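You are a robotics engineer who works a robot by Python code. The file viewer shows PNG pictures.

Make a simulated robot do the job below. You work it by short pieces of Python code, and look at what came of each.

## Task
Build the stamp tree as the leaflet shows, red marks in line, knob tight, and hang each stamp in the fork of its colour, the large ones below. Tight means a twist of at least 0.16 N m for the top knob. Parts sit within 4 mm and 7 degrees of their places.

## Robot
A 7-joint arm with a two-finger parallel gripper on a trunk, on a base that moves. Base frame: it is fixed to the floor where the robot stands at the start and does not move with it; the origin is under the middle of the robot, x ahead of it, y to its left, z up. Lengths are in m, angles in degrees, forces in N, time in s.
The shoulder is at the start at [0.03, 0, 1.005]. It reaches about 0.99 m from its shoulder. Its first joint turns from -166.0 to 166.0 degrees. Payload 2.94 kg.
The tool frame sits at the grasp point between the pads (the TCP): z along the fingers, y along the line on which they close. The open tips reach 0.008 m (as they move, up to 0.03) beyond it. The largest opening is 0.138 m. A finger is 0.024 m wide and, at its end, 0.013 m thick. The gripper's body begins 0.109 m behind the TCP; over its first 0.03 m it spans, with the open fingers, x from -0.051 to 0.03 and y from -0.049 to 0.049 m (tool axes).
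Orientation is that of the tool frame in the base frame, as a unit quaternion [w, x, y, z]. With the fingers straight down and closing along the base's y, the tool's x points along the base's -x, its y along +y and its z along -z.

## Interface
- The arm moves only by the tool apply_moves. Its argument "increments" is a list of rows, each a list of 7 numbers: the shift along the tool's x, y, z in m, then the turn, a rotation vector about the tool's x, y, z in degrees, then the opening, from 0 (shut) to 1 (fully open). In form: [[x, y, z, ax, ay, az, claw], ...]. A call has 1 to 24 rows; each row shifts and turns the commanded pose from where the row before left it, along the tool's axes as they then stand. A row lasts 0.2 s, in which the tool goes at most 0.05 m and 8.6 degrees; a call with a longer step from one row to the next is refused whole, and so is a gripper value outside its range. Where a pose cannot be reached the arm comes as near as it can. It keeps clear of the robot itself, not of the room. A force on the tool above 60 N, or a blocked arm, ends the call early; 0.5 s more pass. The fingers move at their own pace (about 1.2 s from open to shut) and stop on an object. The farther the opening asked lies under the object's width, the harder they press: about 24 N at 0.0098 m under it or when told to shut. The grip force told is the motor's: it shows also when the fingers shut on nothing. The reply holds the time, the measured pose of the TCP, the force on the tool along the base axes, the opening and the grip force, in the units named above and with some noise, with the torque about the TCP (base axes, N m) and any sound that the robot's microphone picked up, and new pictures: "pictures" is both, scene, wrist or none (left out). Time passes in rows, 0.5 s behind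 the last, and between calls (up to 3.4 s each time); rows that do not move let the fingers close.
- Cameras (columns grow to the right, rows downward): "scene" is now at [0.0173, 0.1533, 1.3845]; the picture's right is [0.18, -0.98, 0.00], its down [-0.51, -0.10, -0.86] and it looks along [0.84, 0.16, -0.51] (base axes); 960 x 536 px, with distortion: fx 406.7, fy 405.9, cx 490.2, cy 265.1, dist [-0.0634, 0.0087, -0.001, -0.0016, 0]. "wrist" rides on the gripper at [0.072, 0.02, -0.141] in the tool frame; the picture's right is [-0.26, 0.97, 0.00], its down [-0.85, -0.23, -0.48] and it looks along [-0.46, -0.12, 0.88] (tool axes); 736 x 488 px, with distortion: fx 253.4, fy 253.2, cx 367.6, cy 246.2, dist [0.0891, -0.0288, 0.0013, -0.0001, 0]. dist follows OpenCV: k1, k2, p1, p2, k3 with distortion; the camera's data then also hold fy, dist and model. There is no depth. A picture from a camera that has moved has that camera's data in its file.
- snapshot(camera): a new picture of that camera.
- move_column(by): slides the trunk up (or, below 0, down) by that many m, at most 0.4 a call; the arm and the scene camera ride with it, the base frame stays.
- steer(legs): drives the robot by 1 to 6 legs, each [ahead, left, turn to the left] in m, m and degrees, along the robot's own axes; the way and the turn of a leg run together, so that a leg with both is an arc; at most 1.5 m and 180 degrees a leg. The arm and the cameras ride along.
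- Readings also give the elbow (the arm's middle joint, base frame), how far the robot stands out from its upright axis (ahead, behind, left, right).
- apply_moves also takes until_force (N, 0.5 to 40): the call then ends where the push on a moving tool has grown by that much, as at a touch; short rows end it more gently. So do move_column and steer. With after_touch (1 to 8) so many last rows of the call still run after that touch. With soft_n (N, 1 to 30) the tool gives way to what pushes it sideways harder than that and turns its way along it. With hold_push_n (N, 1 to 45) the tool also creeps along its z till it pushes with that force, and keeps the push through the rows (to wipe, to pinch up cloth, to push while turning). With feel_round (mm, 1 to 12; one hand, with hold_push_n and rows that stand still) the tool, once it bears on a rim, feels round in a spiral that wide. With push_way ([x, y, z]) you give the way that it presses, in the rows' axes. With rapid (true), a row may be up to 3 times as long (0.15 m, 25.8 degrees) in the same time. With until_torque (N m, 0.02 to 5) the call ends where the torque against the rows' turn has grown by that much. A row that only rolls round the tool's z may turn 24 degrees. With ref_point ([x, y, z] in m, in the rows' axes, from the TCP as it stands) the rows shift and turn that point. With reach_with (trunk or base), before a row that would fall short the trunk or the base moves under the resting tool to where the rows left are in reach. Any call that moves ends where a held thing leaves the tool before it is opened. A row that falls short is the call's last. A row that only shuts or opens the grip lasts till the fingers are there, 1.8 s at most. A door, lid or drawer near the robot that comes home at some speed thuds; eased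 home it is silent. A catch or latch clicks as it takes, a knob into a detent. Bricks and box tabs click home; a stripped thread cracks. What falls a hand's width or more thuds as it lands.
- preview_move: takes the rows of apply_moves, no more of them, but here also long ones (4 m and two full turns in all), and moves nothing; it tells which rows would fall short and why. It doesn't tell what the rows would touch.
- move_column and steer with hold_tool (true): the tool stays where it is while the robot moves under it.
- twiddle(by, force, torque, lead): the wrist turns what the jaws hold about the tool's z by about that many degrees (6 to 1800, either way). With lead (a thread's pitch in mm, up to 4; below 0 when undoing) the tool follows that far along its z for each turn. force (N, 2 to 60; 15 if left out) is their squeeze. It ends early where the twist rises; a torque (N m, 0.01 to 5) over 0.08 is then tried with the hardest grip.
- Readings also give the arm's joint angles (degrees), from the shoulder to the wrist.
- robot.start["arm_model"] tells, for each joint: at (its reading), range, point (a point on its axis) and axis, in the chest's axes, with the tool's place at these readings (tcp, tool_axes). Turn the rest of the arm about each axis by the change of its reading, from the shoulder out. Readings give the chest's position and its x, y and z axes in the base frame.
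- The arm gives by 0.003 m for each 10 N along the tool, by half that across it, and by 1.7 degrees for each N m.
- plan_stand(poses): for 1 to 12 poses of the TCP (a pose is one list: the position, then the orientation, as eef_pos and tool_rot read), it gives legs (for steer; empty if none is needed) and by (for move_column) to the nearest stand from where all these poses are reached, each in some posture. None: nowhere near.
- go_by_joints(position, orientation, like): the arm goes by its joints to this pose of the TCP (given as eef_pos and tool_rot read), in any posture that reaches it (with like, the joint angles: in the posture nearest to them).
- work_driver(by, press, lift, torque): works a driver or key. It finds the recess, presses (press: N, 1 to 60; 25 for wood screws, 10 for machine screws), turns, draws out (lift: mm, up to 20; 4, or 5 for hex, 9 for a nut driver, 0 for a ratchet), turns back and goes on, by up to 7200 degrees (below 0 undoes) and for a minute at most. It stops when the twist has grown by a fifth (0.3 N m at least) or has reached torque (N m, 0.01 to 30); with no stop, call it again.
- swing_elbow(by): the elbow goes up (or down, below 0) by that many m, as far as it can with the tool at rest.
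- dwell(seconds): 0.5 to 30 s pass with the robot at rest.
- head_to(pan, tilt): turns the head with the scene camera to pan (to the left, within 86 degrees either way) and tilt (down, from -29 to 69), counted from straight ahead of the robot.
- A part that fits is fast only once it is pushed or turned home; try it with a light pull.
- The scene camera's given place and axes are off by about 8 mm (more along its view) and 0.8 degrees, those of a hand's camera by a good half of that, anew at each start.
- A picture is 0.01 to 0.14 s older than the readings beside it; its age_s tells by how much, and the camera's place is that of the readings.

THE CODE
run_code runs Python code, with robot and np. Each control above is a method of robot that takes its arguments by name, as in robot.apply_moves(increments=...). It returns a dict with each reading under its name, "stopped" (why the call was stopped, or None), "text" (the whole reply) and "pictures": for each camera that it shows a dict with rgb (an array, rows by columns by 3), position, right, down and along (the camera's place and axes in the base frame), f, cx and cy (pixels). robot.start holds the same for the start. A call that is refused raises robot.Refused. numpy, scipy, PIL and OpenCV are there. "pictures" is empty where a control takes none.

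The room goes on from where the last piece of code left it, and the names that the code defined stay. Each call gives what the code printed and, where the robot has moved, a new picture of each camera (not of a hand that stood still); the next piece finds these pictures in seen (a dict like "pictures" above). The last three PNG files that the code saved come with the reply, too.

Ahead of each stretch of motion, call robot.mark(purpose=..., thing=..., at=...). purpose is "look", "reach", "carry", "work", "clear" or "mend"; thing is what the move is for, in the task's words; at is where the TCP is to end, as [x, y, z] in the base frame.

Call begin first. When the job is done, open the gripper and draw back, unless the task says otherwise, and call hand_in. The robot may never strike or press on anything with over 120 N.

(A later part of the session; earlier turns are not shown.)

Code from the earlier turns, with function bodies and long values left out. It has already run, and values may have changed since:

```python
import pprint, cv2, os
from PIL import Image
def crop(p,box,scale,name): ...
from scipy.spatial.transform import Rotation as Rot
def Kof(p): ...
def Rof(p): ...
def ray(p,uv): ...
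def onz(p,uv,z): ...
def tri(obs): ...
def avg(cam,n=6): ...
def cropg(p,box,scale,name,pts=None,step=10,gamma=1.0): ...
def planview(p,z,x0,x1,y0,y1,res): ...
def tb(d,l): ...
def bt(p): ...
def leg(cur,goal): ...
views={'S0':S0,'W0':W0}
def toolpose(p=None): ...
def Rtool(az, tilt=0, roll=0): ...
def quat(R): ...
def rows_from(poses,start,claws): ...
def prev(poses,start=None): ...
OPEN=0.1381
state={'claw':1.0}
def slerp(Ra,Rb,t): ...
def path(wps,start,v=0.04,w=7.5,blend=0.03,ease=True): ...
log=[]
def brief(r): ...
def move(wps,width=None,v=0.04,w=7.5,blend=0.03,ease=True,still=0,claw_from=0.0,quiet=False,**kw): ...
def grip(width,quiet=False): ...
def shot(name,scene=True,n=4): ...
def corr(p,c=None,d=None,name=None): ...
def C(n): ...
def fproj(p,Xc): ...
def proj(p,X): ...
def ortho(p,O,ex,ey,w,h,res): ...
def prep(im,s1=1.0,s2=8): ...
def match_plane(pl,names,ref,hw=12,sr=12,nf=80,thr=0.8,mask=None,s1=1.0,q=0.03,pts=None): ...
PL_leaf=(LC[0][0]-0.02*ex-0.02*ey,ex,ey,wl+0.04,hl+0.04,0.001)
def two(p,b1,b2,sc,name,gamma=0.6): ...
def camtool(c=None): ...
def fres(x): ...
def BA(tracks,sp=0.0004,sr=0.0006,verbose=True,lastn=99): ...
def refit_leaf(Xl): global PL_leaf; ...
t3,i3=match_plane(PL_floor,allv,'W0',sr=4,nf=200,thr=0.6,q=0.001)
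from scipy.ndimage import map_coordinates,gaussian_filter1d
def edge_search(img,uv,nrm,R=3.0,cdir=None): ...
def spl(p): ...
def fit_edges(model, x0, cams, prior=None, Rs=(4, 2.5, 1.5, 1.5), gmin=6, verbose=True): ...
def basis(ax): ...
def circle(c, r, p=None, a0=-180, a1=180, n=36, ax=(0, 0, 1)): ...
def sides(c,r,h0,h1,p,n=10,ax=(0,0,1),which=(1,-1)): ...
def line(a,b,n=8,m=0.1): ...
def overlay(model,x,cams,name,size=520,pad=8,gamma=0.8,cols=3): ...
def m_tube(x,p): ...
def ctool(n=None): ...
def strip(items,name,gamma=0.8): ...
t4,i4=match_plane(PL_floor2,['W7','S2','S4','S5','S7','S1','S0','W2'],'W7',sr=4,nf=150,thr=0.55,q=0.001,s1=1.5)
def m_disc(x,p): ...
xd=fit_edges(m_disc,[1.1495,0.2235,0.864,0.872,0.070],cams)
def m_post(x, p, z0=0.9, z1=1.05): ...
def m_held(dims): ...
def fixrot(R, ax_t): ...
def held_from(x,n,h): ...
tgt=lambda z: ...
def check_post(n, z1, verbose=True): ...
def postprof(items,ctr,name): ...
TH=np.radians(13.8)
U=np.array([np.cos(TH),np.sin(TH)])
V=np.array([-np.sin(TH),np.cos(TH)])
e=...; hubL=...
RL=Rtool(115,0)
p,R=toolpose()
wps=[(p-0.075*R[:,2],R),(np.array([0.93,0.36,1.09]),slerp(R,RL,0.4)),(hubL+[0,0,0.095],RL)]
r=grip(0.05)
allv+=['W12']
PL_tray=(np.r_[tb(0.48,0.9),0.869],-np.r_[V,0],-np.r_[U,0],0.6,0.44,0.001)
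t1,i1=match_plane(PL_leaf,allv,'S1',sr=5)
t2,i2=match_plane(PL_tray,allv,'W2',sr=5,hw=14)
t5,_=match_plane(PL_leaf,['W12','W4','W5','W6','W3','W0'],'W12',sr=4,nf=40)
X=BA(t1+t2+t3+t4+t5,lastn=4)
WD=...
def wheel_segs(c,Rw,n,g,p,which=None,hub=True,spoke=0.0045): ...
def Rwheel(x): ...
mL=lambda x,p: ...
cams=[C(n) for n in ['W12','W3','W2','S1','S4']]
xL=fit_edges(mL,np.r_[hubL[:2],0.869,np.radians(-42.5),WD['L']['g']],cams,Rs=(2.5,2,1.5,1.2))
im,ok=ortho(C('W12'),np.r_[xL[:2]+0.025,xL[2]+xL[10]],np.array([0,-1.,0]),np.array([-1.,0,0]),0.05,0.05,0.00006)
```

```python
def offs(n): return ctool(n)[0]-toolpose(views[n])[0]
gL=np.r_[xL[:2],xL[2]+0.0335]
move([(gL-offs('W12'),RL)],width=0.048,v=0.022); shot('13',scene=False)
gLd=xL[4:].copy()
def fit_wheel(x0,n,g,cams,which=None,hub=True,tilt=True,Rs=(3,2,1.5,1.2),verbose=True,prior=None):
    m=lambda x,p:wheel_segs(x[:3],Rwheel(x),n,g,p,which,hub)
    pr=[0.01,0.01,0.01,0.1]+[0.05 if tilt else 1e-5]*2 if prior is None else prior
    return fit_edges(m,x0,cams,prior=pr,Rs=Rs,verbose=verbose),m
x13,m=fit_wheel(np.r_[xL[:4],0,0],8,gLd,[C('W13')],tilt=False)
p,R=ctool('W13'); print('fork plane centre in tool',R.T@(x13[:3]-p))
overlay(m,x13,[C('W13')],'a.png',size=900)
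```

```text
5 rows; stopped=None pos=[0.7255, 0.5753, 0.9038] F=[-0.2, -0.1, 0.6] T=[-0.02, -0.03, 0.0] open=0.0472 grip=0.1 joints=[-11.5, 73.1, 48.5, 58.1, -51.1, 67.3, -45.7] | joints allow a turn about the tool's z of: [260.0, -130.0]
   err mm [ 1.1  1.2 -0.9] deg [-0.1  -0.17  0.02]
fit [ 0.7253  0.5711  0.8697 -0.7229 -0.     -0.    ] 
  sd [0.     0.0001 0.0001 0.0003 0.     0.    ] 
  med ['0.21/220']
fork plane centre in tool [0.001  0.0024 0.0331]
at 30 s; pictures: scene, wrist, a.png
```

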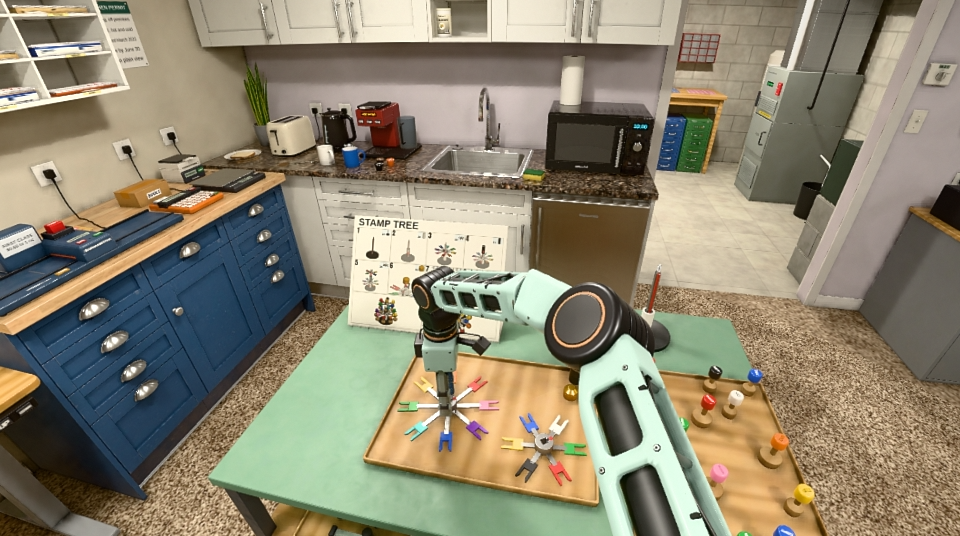

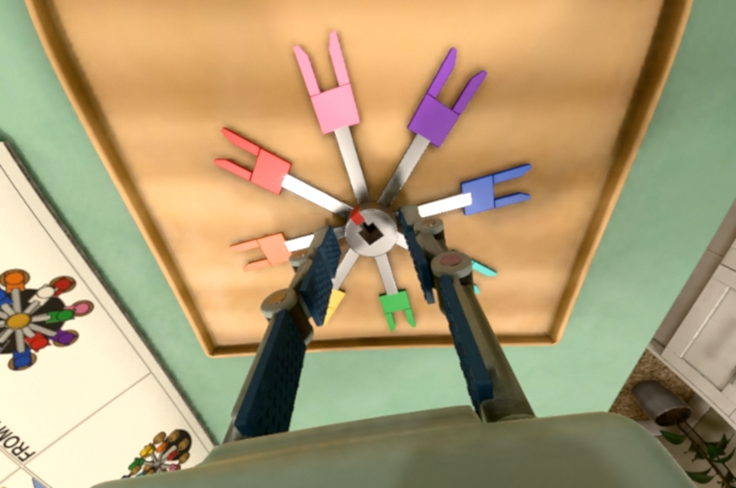

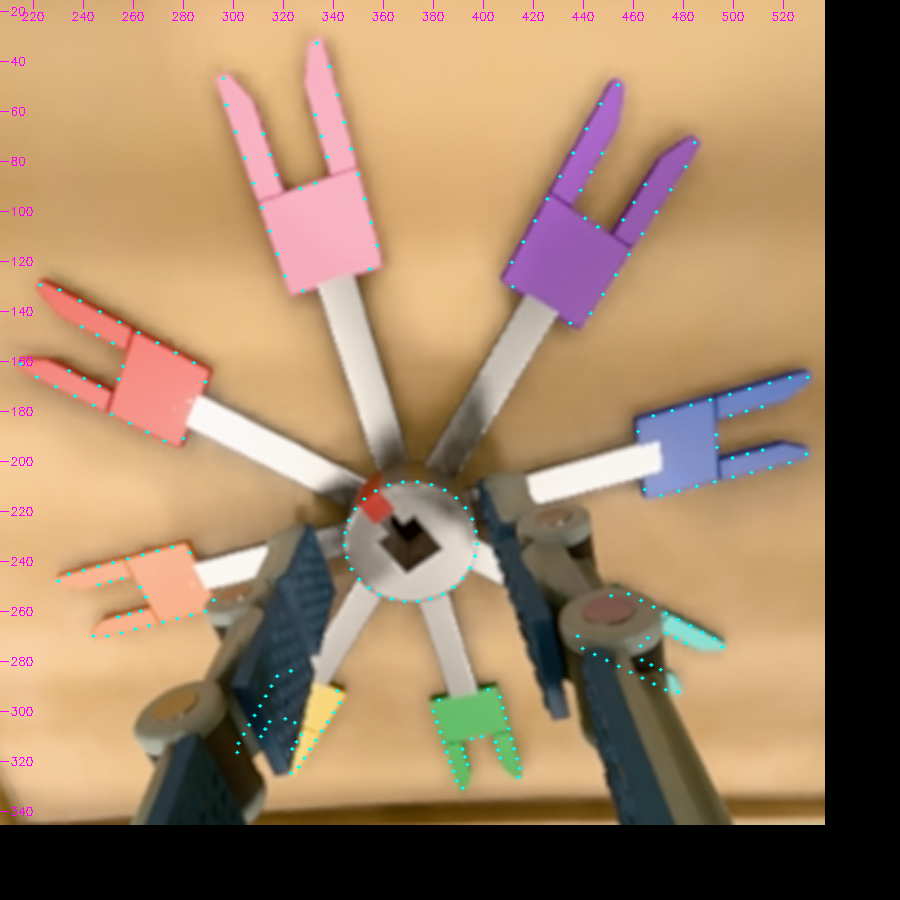

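```python
state['claw']=0.026/OPEN
r=robot.apply_moves(increments=[[0.001,0.0022,0,0,0,0,0.041/OPEN],[0,0,0,0,0,0,state['claw']],[0,0,0,0,0,0,state['claw']]]);print(brief(r))
shot('14',scene=False)
p,R=toolpose()
if r['opening']>0.031 and r['grasp_force']>10:
    robot.mark(purpose='carry',thing='large wheel',at=[1.1515,0.222,0.978])
    cp=np.r_[np.array([0.247,0.092])+0.50*U-0.08*V,1.165]
    move([(p+[0,0,0.10],R),(cp,Rtool(25,0))],blend=0.05); shot('15')
```

```text
stopped=None pos=[0.7241, 0.5735, 0.9033] F=[-1.0, 0.3, -0.5] T=[0.06, -0.1, 0.03] open=0.0332 grip=14.5 joints=[-11.1, 72.8, 48.4, 59.1, -51.1, 67.0, -45.4] | mean force: [-0.06, 0.12, 0.51] | joints allow a turn about the tool's z of: [260.0, -130.0]
16 rows; stopped=None pos=[0.7492, 0.1353, 1.1663] F=[0.3, 0.2, -0.7] T=[0.01, 0.03, -0.01] open=0.0332 grip=14.1 joints=[46.8, 22.2, 47.4, 95.9, -17.3, 69.4, -6.0] | joints allow a turn about the tool's z of: [190.0, -200.0]
   err mm [-3.1  2.2  1.6] deg [ 0.16 -0.05 -0.33]
at 35 s; pictures: scene, wrist
```

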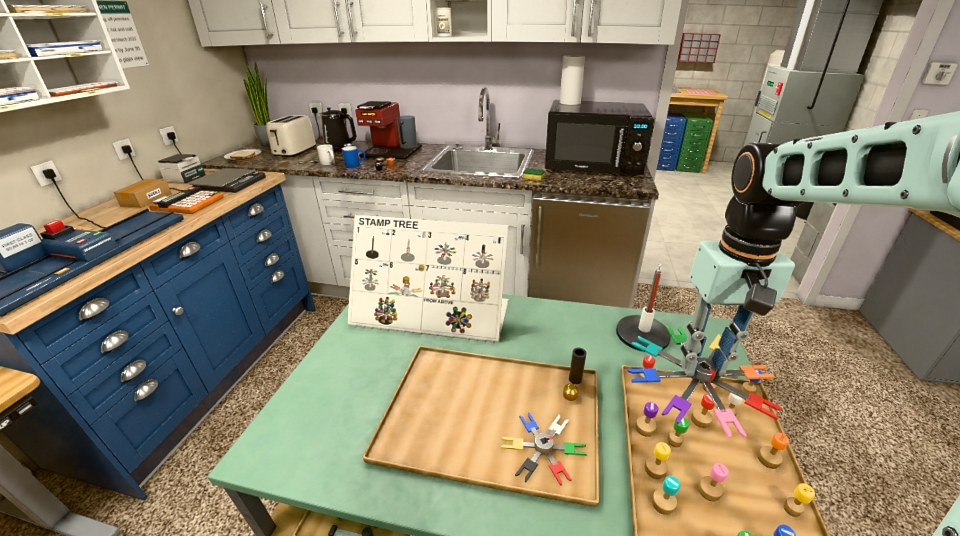

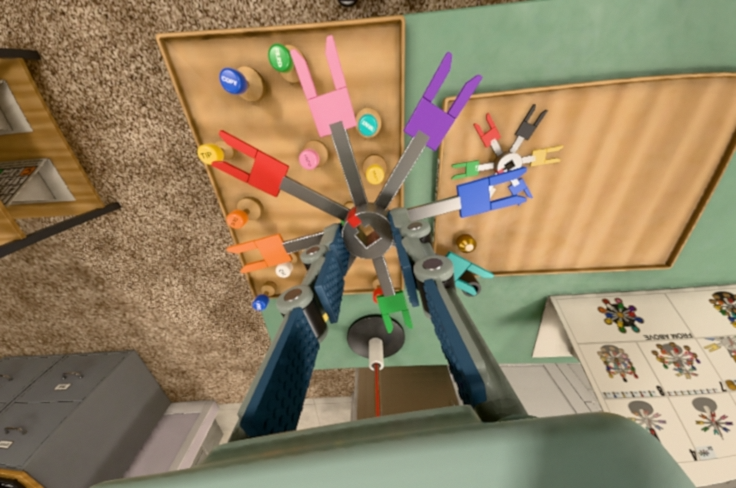

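```python
c=C('W15')
for k,uv,z in [('tray nr',(156.5,34.5),0.874),('tray nl',(405,17),0.874),('table fr',(282,372),0.86),('tray right',(222,200),0.874),('shelf leg',(119,207),0.0)]: P_=onz(c,uv,z);print(k,P_,bt(P_))
print(r['text'])
im=planview(c,0,-0.3,2.2,-1.8,0.7,0.003)
f_=lambda x,y:(int((0.7-y)/0.003),int((2.2-x)/0.003))
for d,l in [(-0.33,0.34),(-0.33,0),(-0.233,-0.233),(0,-0.33),(0.36,-0.305)]: cv2.circle(im,f_(*tb(d,l)),int(0.283/0.003),(0,255,255),1)
cv2.polylines(im,[np.array([f_(*tb(d,l)) for d,l in [(0,0),(0.69,0),(0.69,1.09),(0,1.09)]])],True,(255,0,255),1)
Image.fromarray(im).save('a.png')
x15,m=fit_wheel(np.r_[toolpose()[0]-[0,0,0.033],np.radians(-41.4-90),0,0],8,gLd,[c],Rs=(4,3,2,1.5,1.2))
p,R=ctool('W15'); print('centre in tool',R.T@(x15[:3]-p),'axes',Rot.from_matrix(R.T@Rwheel(x15)).as_euler('zyx',degrees=True))
overlay(m,x15,[c],'b.png',size=900)
```

```text
tray nr [ 0.6447 -0.1561  0.874 ] [-0.0023  0.0066]
tray nl [0.5717 0.1528 0.874 ] [0.0005 0.324 ]
table fr [1.3187 0.0036 0.86  ] [0.6903 0.001 ]
tray right [ 0.8559 -0.1008  0.874 ] [0.216  0.0099]
shelf leg [ 1.3556 -1.0607  0.    ] [ 0.4723 -1.0414]
t: 31.6
eef_pos: [0.7241, 0.5735, 0.9033]
tool_rot: [0.0, 0.844, -0.537, 0.001]
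ft_force: [-1.0, 0.3, -0.5]
mean force: [-0.06, 0.12, 0.51]
ft_torque: [0.06, -0.1, 0.03]
opening: 0.0332
grasp_force: 14.5
joint angles: [-11.1, 72.8, 48.4, 59.1, -51.1, 67.0, -45.4]
elbow: [0.5839, 0.2731, 1.2935]
joints allow a turn about the tool's z of: [260.0, -130.0]
trunk travel left (down, up): [-0.426, 0.028]
robot x, y, heading: [0.247, 0.0904, 14.0]
stands out: [0.631, 0.283, 0.403, 0.283]
chest position: [0.2487, 0.0927, 1.2074]
chest axes: [[0.9693, 0.2459, 0.0], [-0.2459, 0.9693, 0.0], [0.0, 0.0, 1.0]]
head pan, tilt: [10.7, 31.0]
fit [ 0.7485  0.1357  1.1342 -2.3006  0.0054  0.0026] 
  sd [0.     0.     0.0001 0.0004 0.0011 0.0013] 
  med ['0.26/226']
centre in tool [ 0.0002 -0.0001  0.0324] axes [ 23.5143  -0.1239 179.781 ]
at 35 s; pictures: a.png, b.png
```

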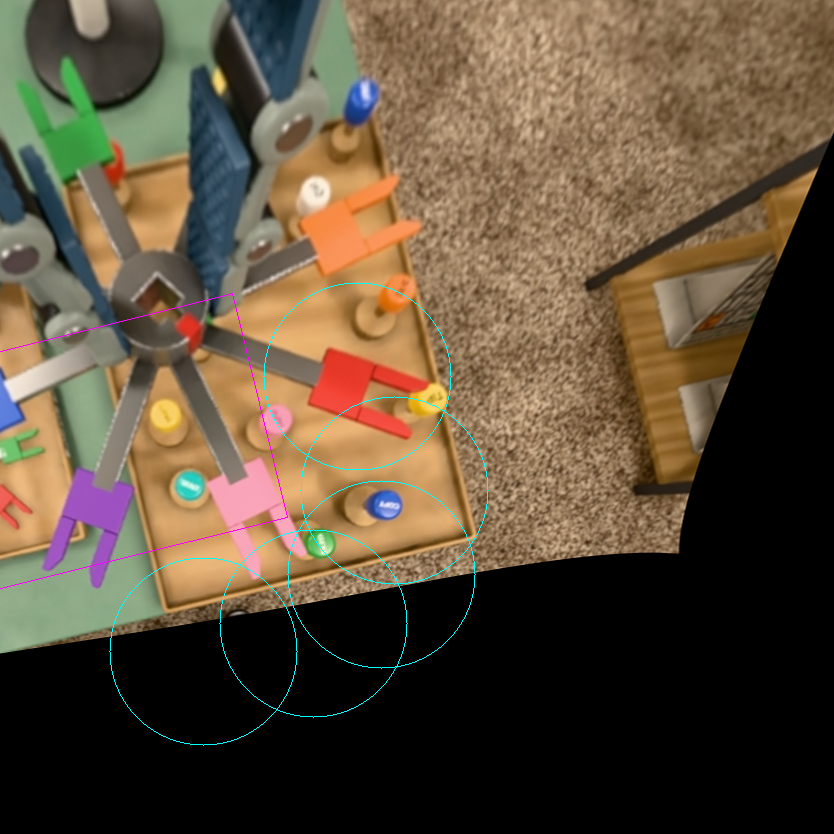

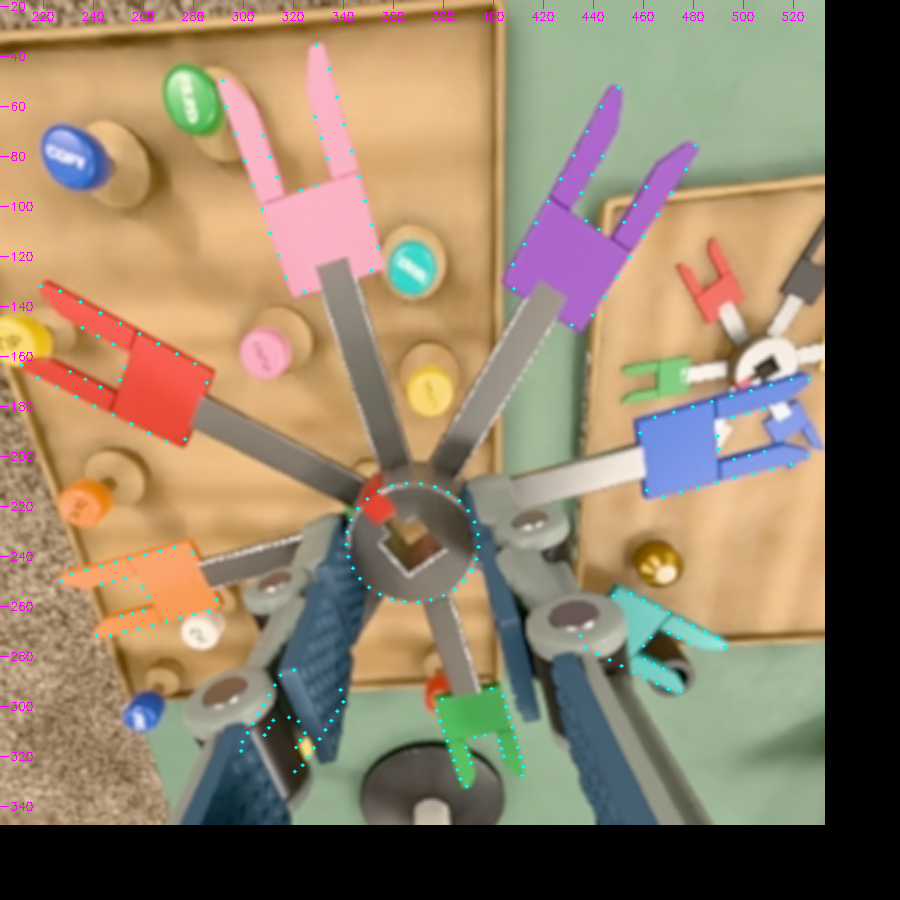

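```python
def basepose(r):
    a=np.array(r['chest axes']); return [r['chest position'][0],r['chest position'][1],np.degrees(np.arctan2(a[0][1],a[0][0]))]
cur=basepose(log[-1][0]); A_=[*tb(-0.335,0.0),13.8]; B_=[*tb(0.0,-0.335),103.8]
legs=[leg(cur,A_),leg(A_,B_)];print(cur,legs)
r=robot.steer(legs=legs);print(brief(r),r['t'],r['stands out']); cur=basepose(r);print(cur,bt(cur))
shot('16')
```

```text
[0.2492, 0.0927, np.float64(14.234959570340013)] [[-0.009280913699512743, -0.34256237328527805, -0.43495957034001265], [-7.678723727714447e-17, -0.5262167694762904, 90.0]]
stopped=None pos=[0.6564, 0.0288, 1.1666] F=[0.4, -0.4, -1.2] T=[-0.02, 0.0, -0.01] open=0.0332 grip=15.0 joints=[46.8, 22.3, 47.4, 95.9, -17.3, 69.4, -6.0] | cut short: leg 2 43.4 [0.549, 0.283, 0.283, 0.283]
[0.7345, -0.468, np.float64(108.27007194394724)] [ 0.0105 -0.3177]
at 43 s; pictures: scene, wrist
```

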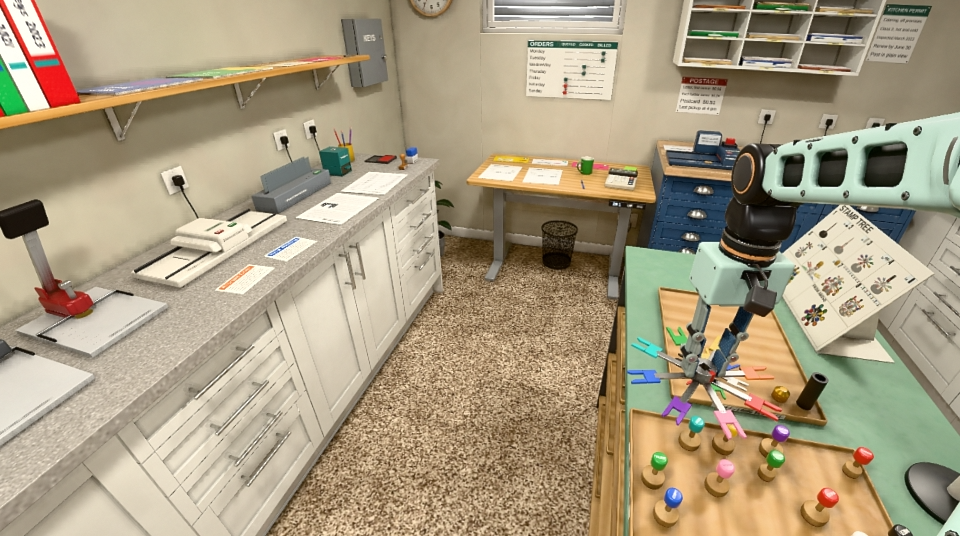

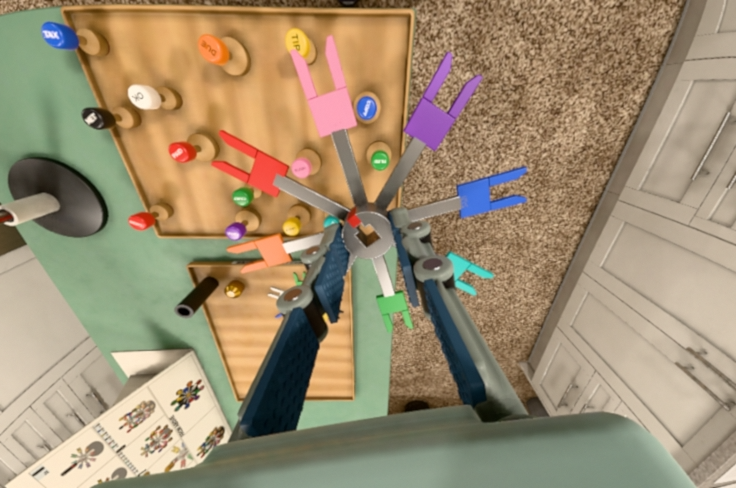

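```python
print(r['text']); print({k:v for k,v in r.items() if k not in('text','pictures')})
c=C('W16')
for k,uv,z in [('tray nr',(413.5,9),0.874),('tray fr',(62,8),0.874)]: P_=onz(c,uv,z);print(k,P_,bt(P_))
xx=fit_edges(m_disc,xd,[c],prior=[1,1,1e-4,1e-4,1e-4]); print(xd)
PL_B=(np.r_[tb(0.75,0.95),0.868],-np.r_[V,0],-np.r_[U,0],1.0,0.8,0.001)
Image.fromarray(np.hstack([ortho(C(n),*PL_B)[0] for n in ['W15','W16']])).save('a.png')
```

```text
t: 43.4
eef_pos: [0.6564, 0.0288, 1.1666]
tool_rot: [0.0, 0.861, -0.508, -0.001]
ft_force: [0.4, -0.4, -1.2]
ft_torque: [-0.02, 0.0, -0.01]
opening: 0.0332
grasp_force: 15.0
joint angles: [46.8, 22.3, 47.4, 95.9, -17.3, 69.4, -6.0]
elbow: [0.7784, -0.2893, 1.5296]
trunk travel left (down, up): [-0.426, 0.027]
robot x, y, heading: [0.7356, -0.4691, 108.3]
stands out: [0.549, 0.283, 0.283, 0.283]
chest position: [0.7345, -0.468, 1.2059]
chest axes: [[-0.3135, 0.9496, -0.0002], [-0.9496, -0.3135, 0.0001], [0.0001, 0.0002, 1.0]]
head pan, tilt: [10.6, 31.0]
cut short: leg 2
{'stopped': None, 't': 43.4, 'eef_pos': [0.6564, 0.0288, 1.1666], 'tool_rot': [0.0, 0.861, -0.508, -0.001], 'ft_force': [0.4, -0.4, -1.2], 'ft_torque': [-0.02, 0.0, -0.01], 'opening': 0.0332, 'grasp_force': 15.0, 'joint angles': [46.8, 22.3, 47.4, 95.9, -17.3, 69.4, -6.0], 'elbow': [0.7784, -0.2893, 1.5296], 'trunk travel left (down, up)': [-0.426, 0.027], 'robot x, y, heading': [0.7356, -0.4691, 108.3], 'stands out': [0.549, 0.283, 0.283, 0.283], 'chest position': [0.7345, -0.468, 1.2059], 'chest axes': [[-0.3135, 0.9496, -0.0002], [-0.9496, -0.3135, 0.0001], [0.0001, 0.0002, 1.0]], 'head pan, tilt': [10.6, 31.0], 'cut short': 'leg 2'}
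tray nr [ 0.645  -0.1592  0.874 ] [-0.0027  0.0035]
tray fr [ 1.0679 -0.0558  0.874 ] [0.4327 0.0031]
fit [1.1509 0.2222 0.8601 0.8698 0.0694] 
  sd [0.0001 0.0001 0.0001 0.0001 0.0001] 
  med ['0.09/45']
[1.1518 0.2225 0.8601 0.8699 0.0696]
at 43 s; pictures: a.png
```

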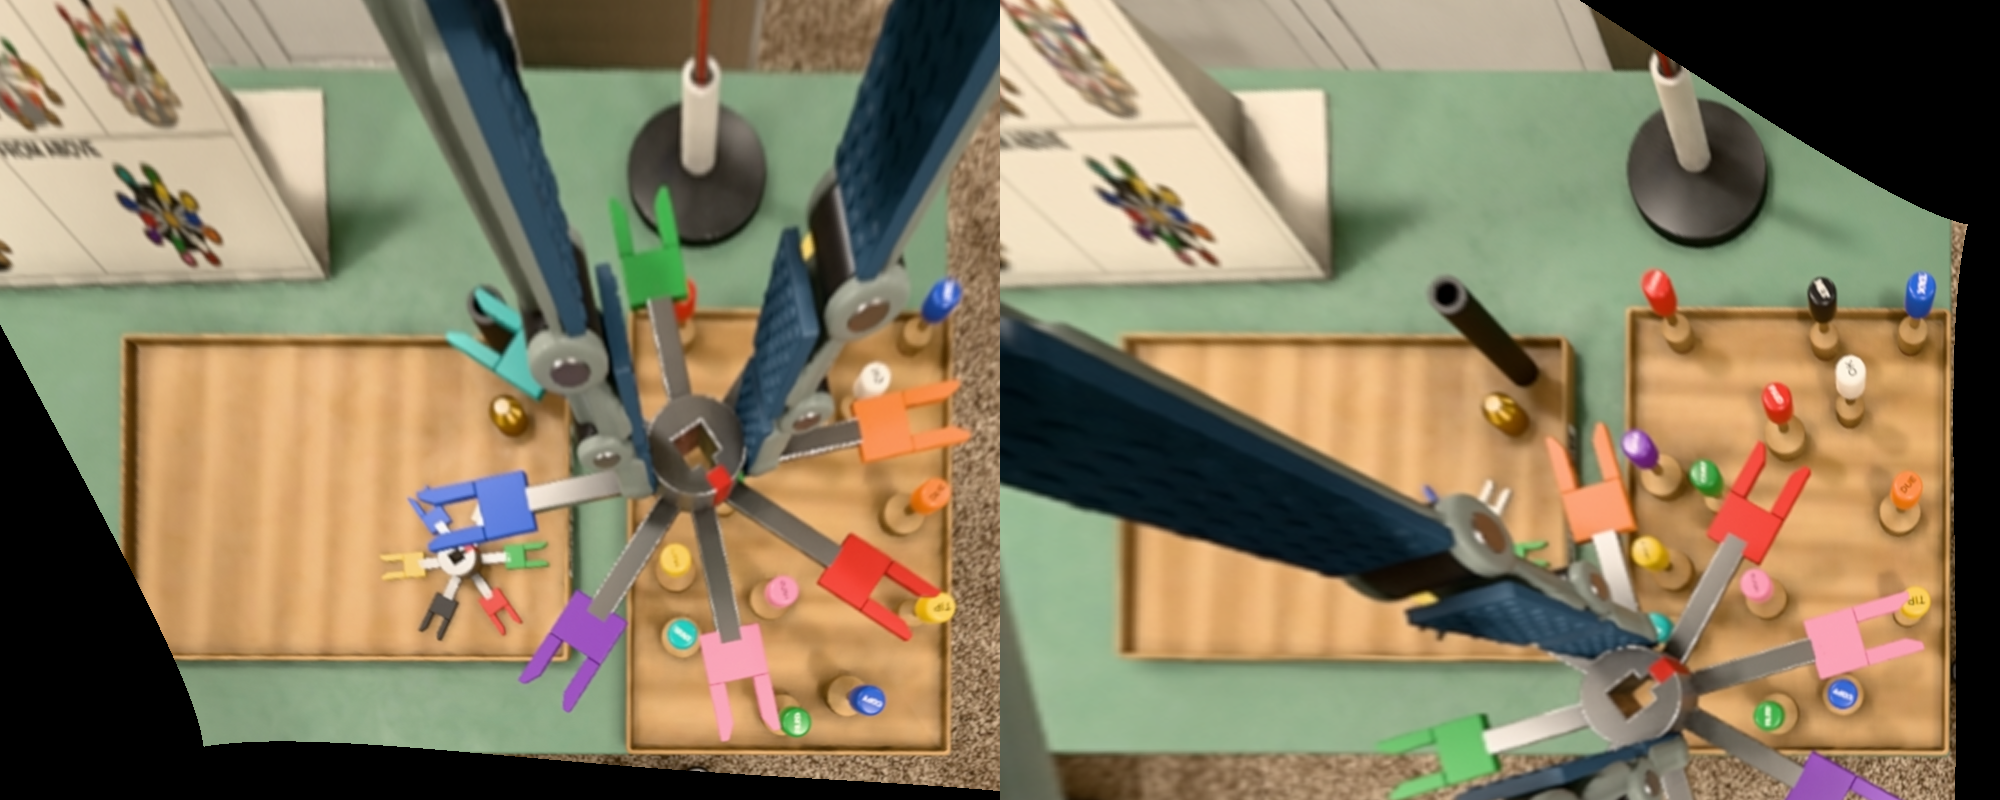

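```python
C_=[*tb(0.33,-0.308),103.8]; L=leg(cur,C_);print(L)
r=robot.steer(legs=[L]);print(brief(r),r['t'],r['stands out']); cur=basepose(r);print(cur,bt(cur))
robot.mark(purpose='look',thing='stamp tree post',at=r['eef_pos'])
r=robot.head_to(pan=-15,tilt=50);print(brief(r))
shot('17')
```

```text
[-0.002786208969099539, -0.31968927005965486, -4.4700719439472465]
stopped=None pos=[0.9927, 0.1185, 1.1657] F=[0.9, 0.0, -1.9] T=[-0.01, 0.02, 0.0] open=0.0332 grip=14.4 joints=[46.8, 22.3, 47.4, 95.9, -17.3, 69.4, -6.1] 46.6 [0.549, 0.283, 0.283, 0.283]
[1.0359, -0.3822, np.float64(104.11128519299545)] [ 0.3237 -0.3063]
stopped=None pos=[0.9927, 0.1167, 1.1661] F=[0.0, -0.8, -1.2] T=[-0.01, 0.01, 0.0] open=0.0332 grip=14.6 joints=[46.8, 22.3, 47.4, 95.9, -17.3, 69.4, -6.0]
at 48 s; pictures: scene, wrist
```

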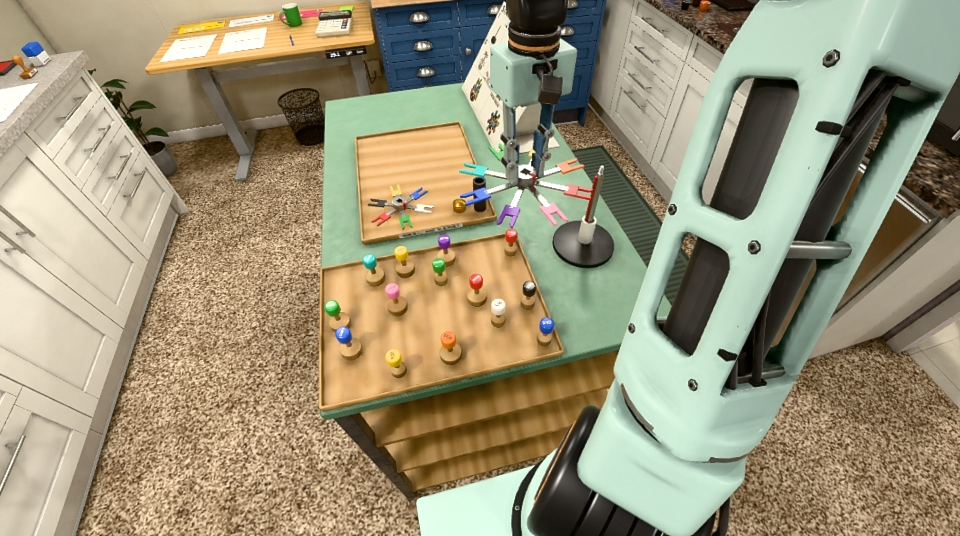

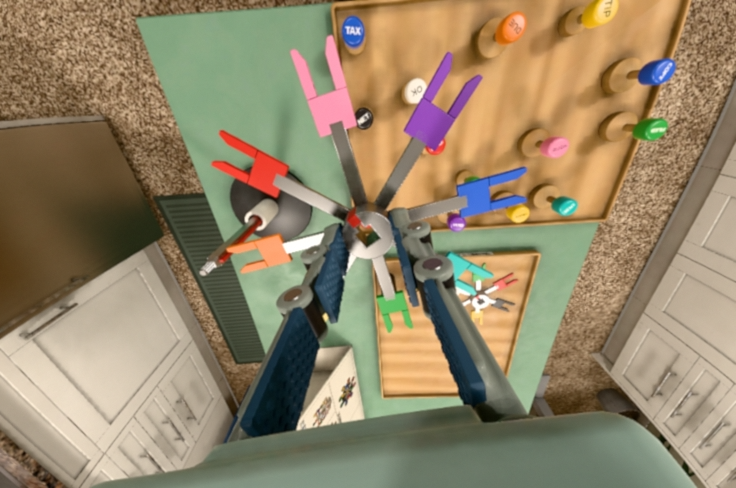

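```python
def wheel_in_hand(n,nf,g,Tprev,which=None,verbose=True):
    p,R=ctool(n); Rw=R@Tprev[1]; ax=Rw[:,2]; rv=np.cross([0,0,1],ax); yaw=Rot.from_matrix(Rot.from_rotvec(rv).as_matrix().T@Rw).as_euler('zyx')[0]
    x,m=fit_wheel(np.r_[p+R@Tprev[0],yaw,rv[0],rv[1]],nf,g,[C(n)],which=which,verbose=verbose)
    T=(R.T@(x[:3]-p),R.T@Rwheel(x)); print(n,'centre in tool mm',(T[0]*1e3).round(2),'angles',Rot.from_matrix(T[1]).as_euler('zyx',degrees=True).round(2))
    return T,x,m
p,R=ctool('W15'); TL=(R.T@(x15[:3]-p),R.T@Rwheel(x15))
visL=[0,1,3,5,6,7]
for n in ['W14','W15','W16','W17']: T_,x_,m=wheel_in_hand(n,8,gLd,TL,visL,False)
TL=T_
xx=fit_edges(m_disc,xd,[C('W17')],prior=[1,1,1e-4,1e-4,1e-4])
xx=fit_edges(m_disc,xd,[C('S17')],prior=[1,1,1e-4,1e-4,1e-4])
postprof([('W17',0.96,1.0),('W17',1.02,1.05),('S17',0.96,1.05),('W15',0.97,1.02)],[1.1512,0.2221],'a.png')
cropg(views['W17'],(190,190,290,285),10,'b.png')
cropg(views['S17'],(380,215,480,245),10,'c.png')
```

```text
W14 centre in tool mm [-0.08 -0.3  33.28] angles [ 23.4   -0.11 180.  ]
W15 centre in tool mm [ 0.16 -0.19 32.46] angles [ 23.47  -0.12 179.87]
W16 centre in tool mm [ 0.08 -0.29 32.64] angles [  23.39   -0.09 -179.95]
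W17 centre in tool mm [ 0.17 -0.02 32.31] angles [ 23.51  -0.14 179.89]
fit [1.1494 0.2202 0.8601 0.8699 0.0696] 
  sd [0.0001 0.0002 0.0001 0.0001 0.0001] 
  med ['0.13/34']
fit [1.15   0.2216 0.8601 0.8699 0.0696] 
  sd [0.0002 0.0002 0.0001 0.0001 0.0001] 
  med ['0.05/48']
at 48 s; pictures: a.png, b.png, c.png
```

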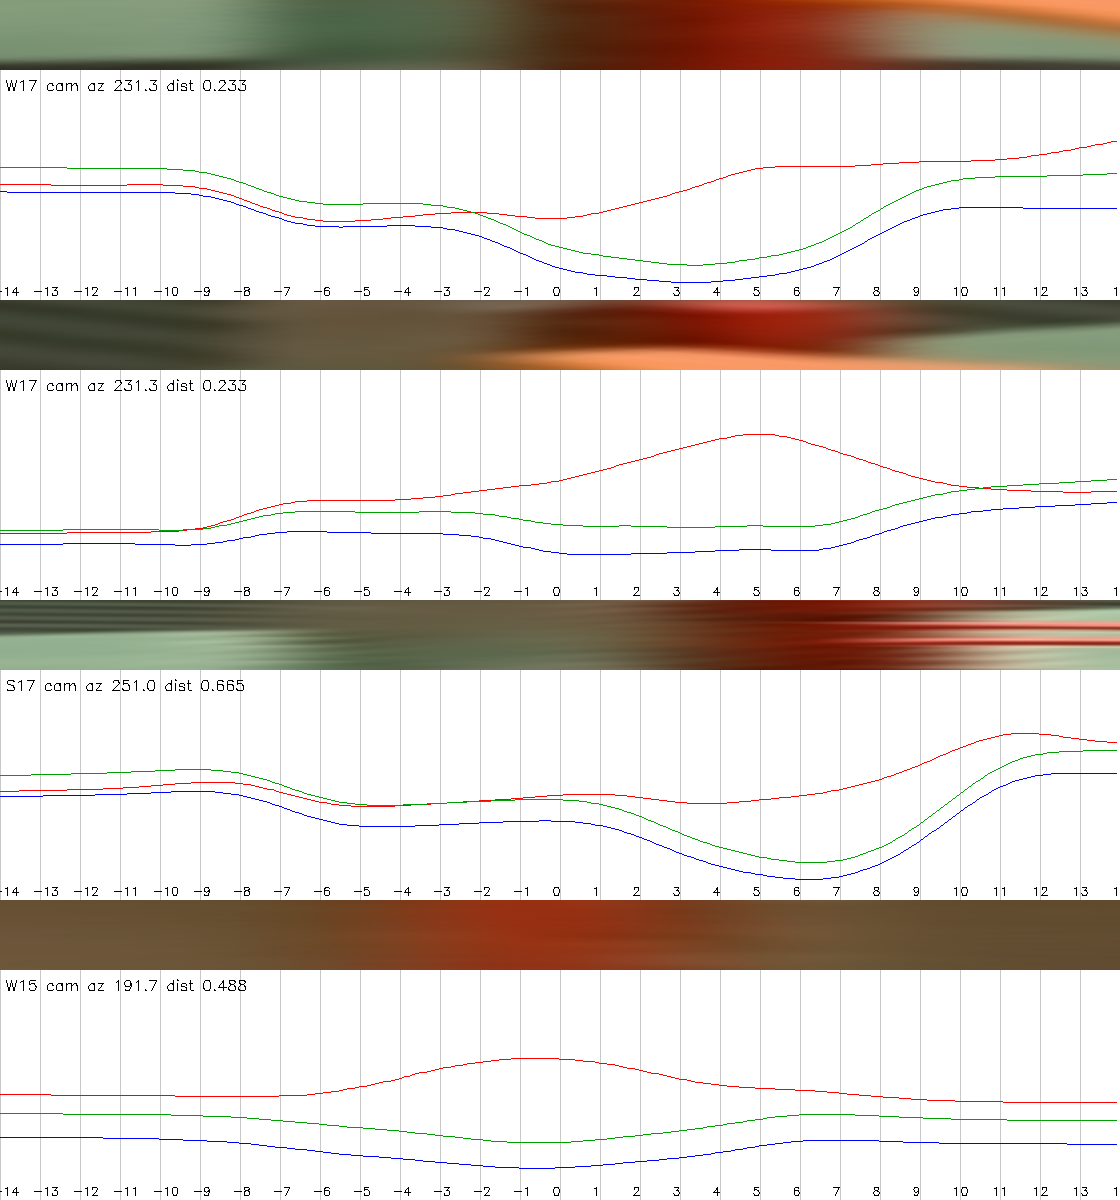

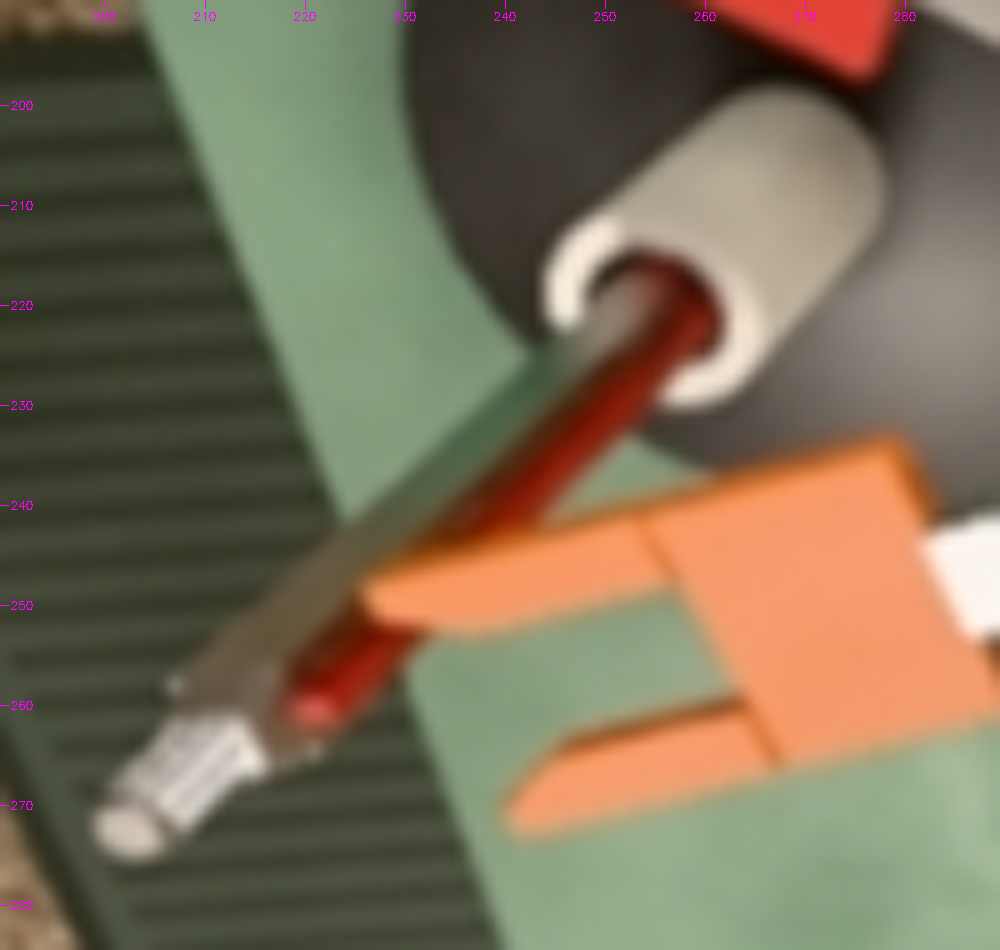

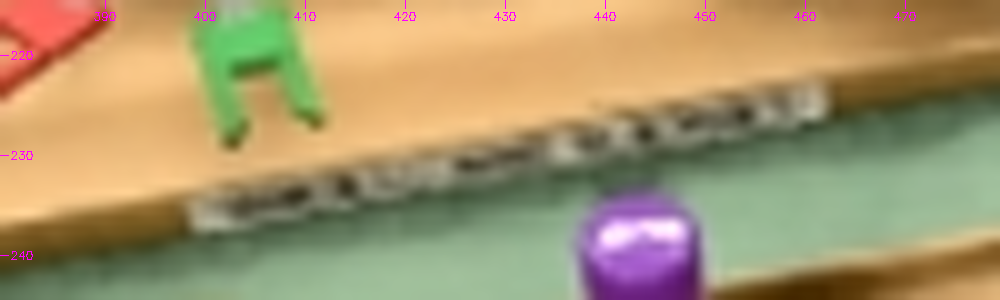

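```python
def peak(n,uv,r=2.0):
    im=spl(views[n]); g=np.arange(-r,r+.01,0.1); xx,yy=np.meshgrid(uv[0]+g,uv[1]+g)
    v=sum(map_coordinates(im[...,c],[yy,xx],order=3,prefilter=False) for c in (1,2)); j=np.unravel_index(v.argmax(),v.shape); return np.array([xx[j],yy[j]])
for n,a,b in [('W17',(207,258.3),(221.3,264.5)),('W8',(341,150.3),(352.7,145.8)),('W7',(313,172.7),(322.3,169))]:
    A_,B_=onz(C(n),peak(n,a,1.0),1.056),onz(C(n),peak(n,b,1.0),1.056); d=B_-A_; print(n,peak(n,a,1.0),peak(n,b,1.0),A_,B_,'len',np.linalg.norm(d),'dir',np.degrees(np.arctan2(d[1],d[0])))
ims=[]
for n in ['W17','W8','W7']:
    im,ok=ortho(C(n),np.array([1.1512+0.018,0.2221+0.018,1.056]),np.array([0,-1.,0]),np.array([-1.,0,0]),0.036,0.036,0.00007); ims.append(im)
Image.fromarray(np.hstack(ims)).save('a.png')
```

```text
W17 [207.1 258. ] [220.9 264.6] [1.1574 0.2182 1.056 ] [1.1437 0.2248 1.056 ] len 0.015231033420920258 dir 154.4367920184677
W8 [340.9 150.8] [352.1 145.9] [1.1491 0.2156 1.056 ] [1.1461 0.2242 1.056 ] len 0.00919525272412058 dir 109.22489111273414
W7 [313.2 172.9] [323.1 169.4] [1.1511 0.2164 1.056 ] [1.148  0.2265 1.056 ] len 0.010536538950330342 dir 106.94962362288705
at 48 s; pictures: a.png
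```

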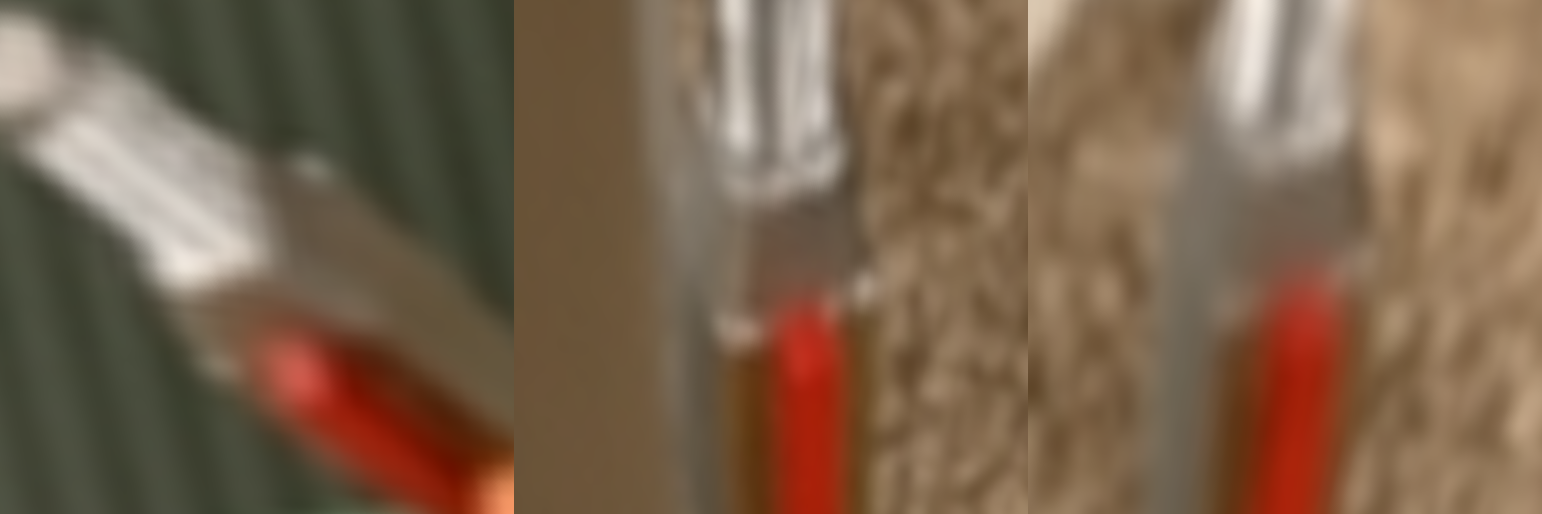

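```python
PHI=np.radians(198.5); post=np.array([1.1512,0.2220,0])
def wheel_target(T,z,yaw=None,xy=None):
    Rw=Rot.from_euler('z',PHI if yaw is None else yaw).as_matrix(); R=Rw@T[1].T
    return np.r_[(post[:2] if xy is None else xy),z]-R@T[0],R
robot.mark(purpose='carry',thing='large wheel',at=list(wheel_target(TL,0.944)[0]))
print(prev([wheel_target(TL,1.135),wheel_target(TL,0.944)]))
move([wheel_target(TL,1.135)],w=8); shot('18')
cropg(views['W18'],(300,110,440,280),7,'a.png')
```

```text
every row is in reach
16 rows; stopped=None pos=[1.1511, 0.2256, 1.1663] F=[-1.0, 0.0, -1.6] T=[0.0, 0.01, 0.0] open=0.0332 grip=14.4 joints=[35.0, 37.1, 16.0, 65.1, -10.1, 79.0, 88.9] | joints allow a turn about the tool's z of: [90.0, -280.0]
   err mm [-0.7  4.3 -0.5] deg [ 0.18 -0.27  0.05]
at 51 s; pictures: scene, wrist, a.png
```

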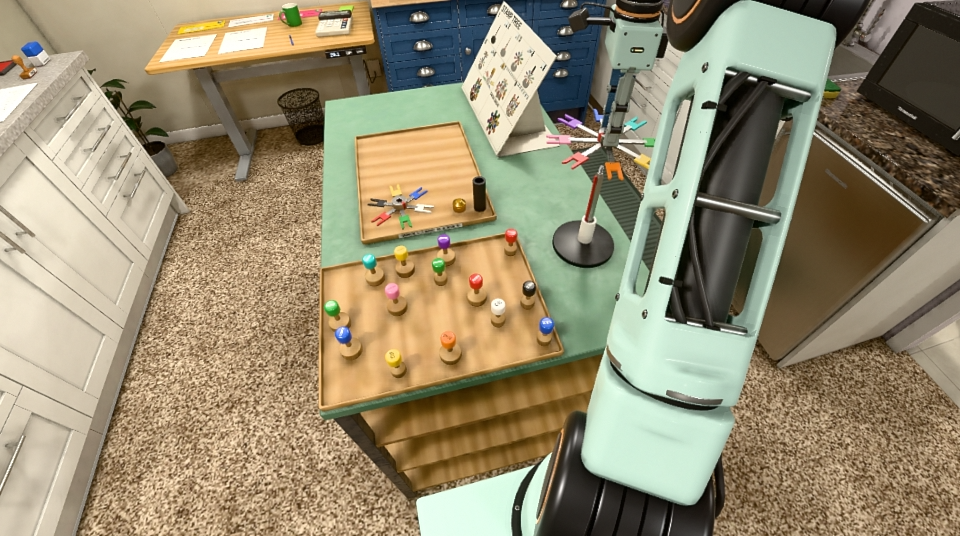

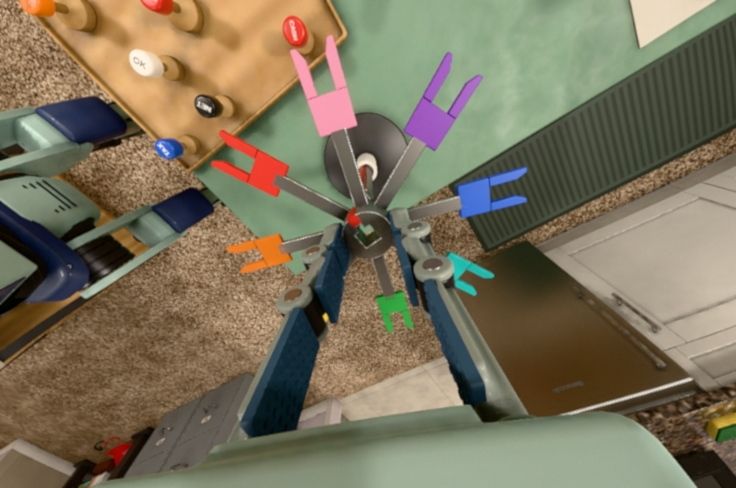

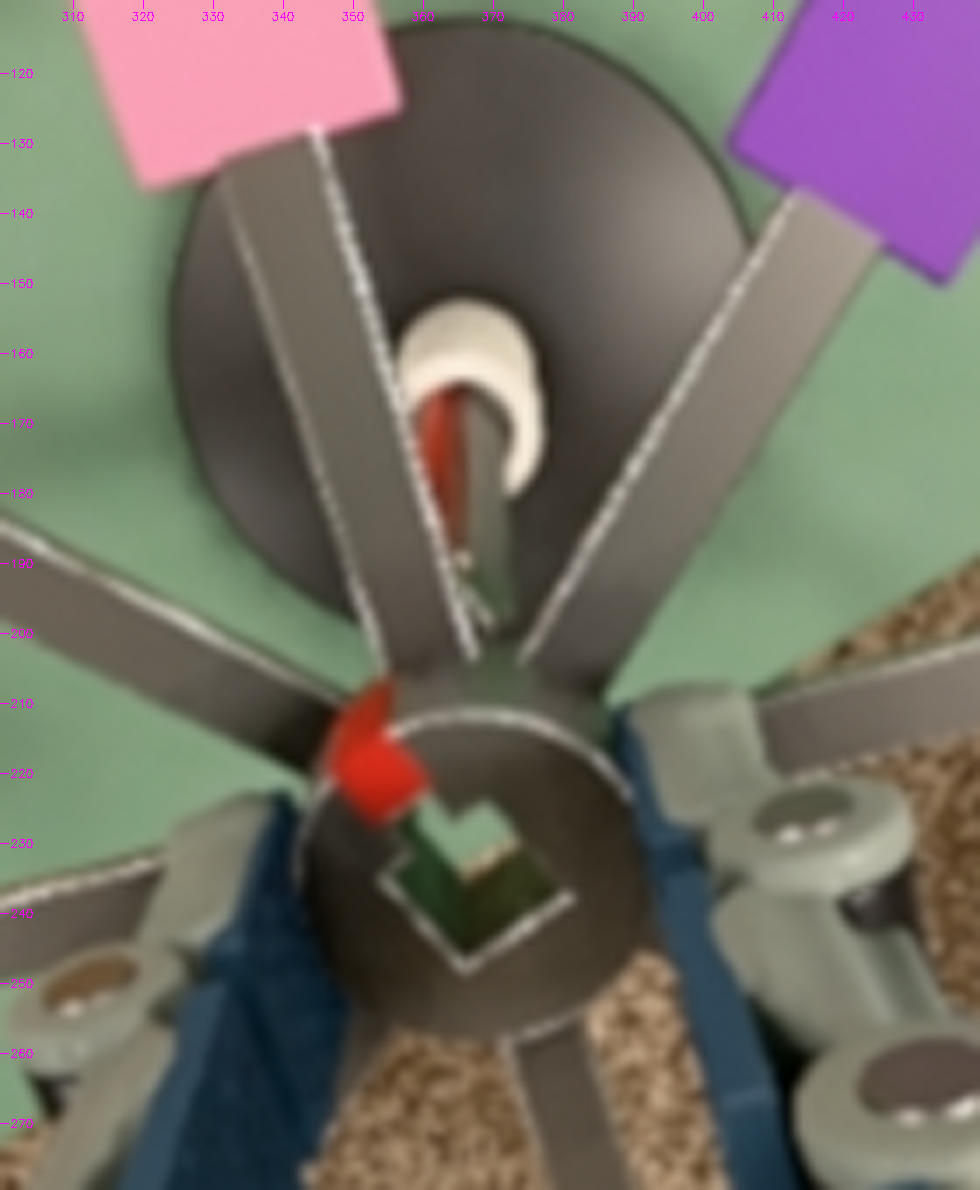

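```python
def post_from(n,verbose=False,name=None):
    m=lambda x,p:[circle([x[0],x[1],x[2]+xd[3]-xd[2]],xd[4],p,-180,180,90)] if np.linalg.norm(p['position'][:2]-x[:2])<0.085 else [circle([x[0],x[1],x[2]],xd[4],p,-50,50,25),circle([x[0],x[1],x[2]+xd[3]-xd[2]],xd[4],p,75,285,55)]
    x=fit_edges(m,np.r_[post[:2],xd[2]],[C(n)],prior=[0.01,0.01,0.0007],Rs=(3,2,1.2,1.2),verbose=verbose)
    if name: overlay(m,x,[C(n)],name,size=800)
    return x
def align_report(n,nf,g,T,which):
    T2,x,m=wheel_in_hand(n,nf,g,T,which,False); pp=post_from(n,name='b.png')
    print('wheel',x[:3],'yaw',np.degrees(x[3])%360,'tilt',np.degrees(x[4:]),'post',pp,'offset mm',(x[:2]-pp[:2])*1e3)
    return T2,x,pp
T2,x,pp=align_report('W18',8,gLd,TL,visL)
TL=T2; off=offs('W18')
tg=lambda z:(lambda a:(a[0]-off,a[1]))(wheel_target(TL,z,xy=pp[:2]))
move([tg(1.087)],v=0.018); shot('19')
T2,x,pp=align_report('W19',8,gLd,TL,visL)
cropg(views['W19'],(300,110,440,280),7,'a.png')
```

```text
W18 centre in tool mm [ 0.27 -0.09 32.43] angles [ 23.43  -0.38 179.92]
wheel [1.1505 0.2264 1.1344] yaw 198.47213296156343 tilt [ 0.1683 -0.0315] post [1.1506 0.2232 0.8611] offset mm [-0.0586  3.1607]
4 rows; stopped=None pos=[1.1511, 0.2212, 1.1182] F=[0.2, 0.4, -1.0] T=[-0.03, 0.02, 0.0] open=0.0332 grip=14.2 joints=[36.7, 38.4, 17.6, 71.4, -11.4, 72.0, 89.7] | joints allow a turn about the tool's z of: [90.0, -290.0]
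   err mm [ 1.  -0.5 -1.6] deg [0.01 0.27 0.16]
W19 centre in tool mm [ 0.19 -0.1  32.48] angles [ 23.46  -0.32 179.82]
wheel [1.1516 0.2227 1.0854] yaw 198.69060543842826 tilt [0.1005 0.2102] post [1.151  0.2235 0.8611] offset mm [ 0.5443 -0.7666]
at 53 s; pictures: scene, wrist, b.png, a.png
```

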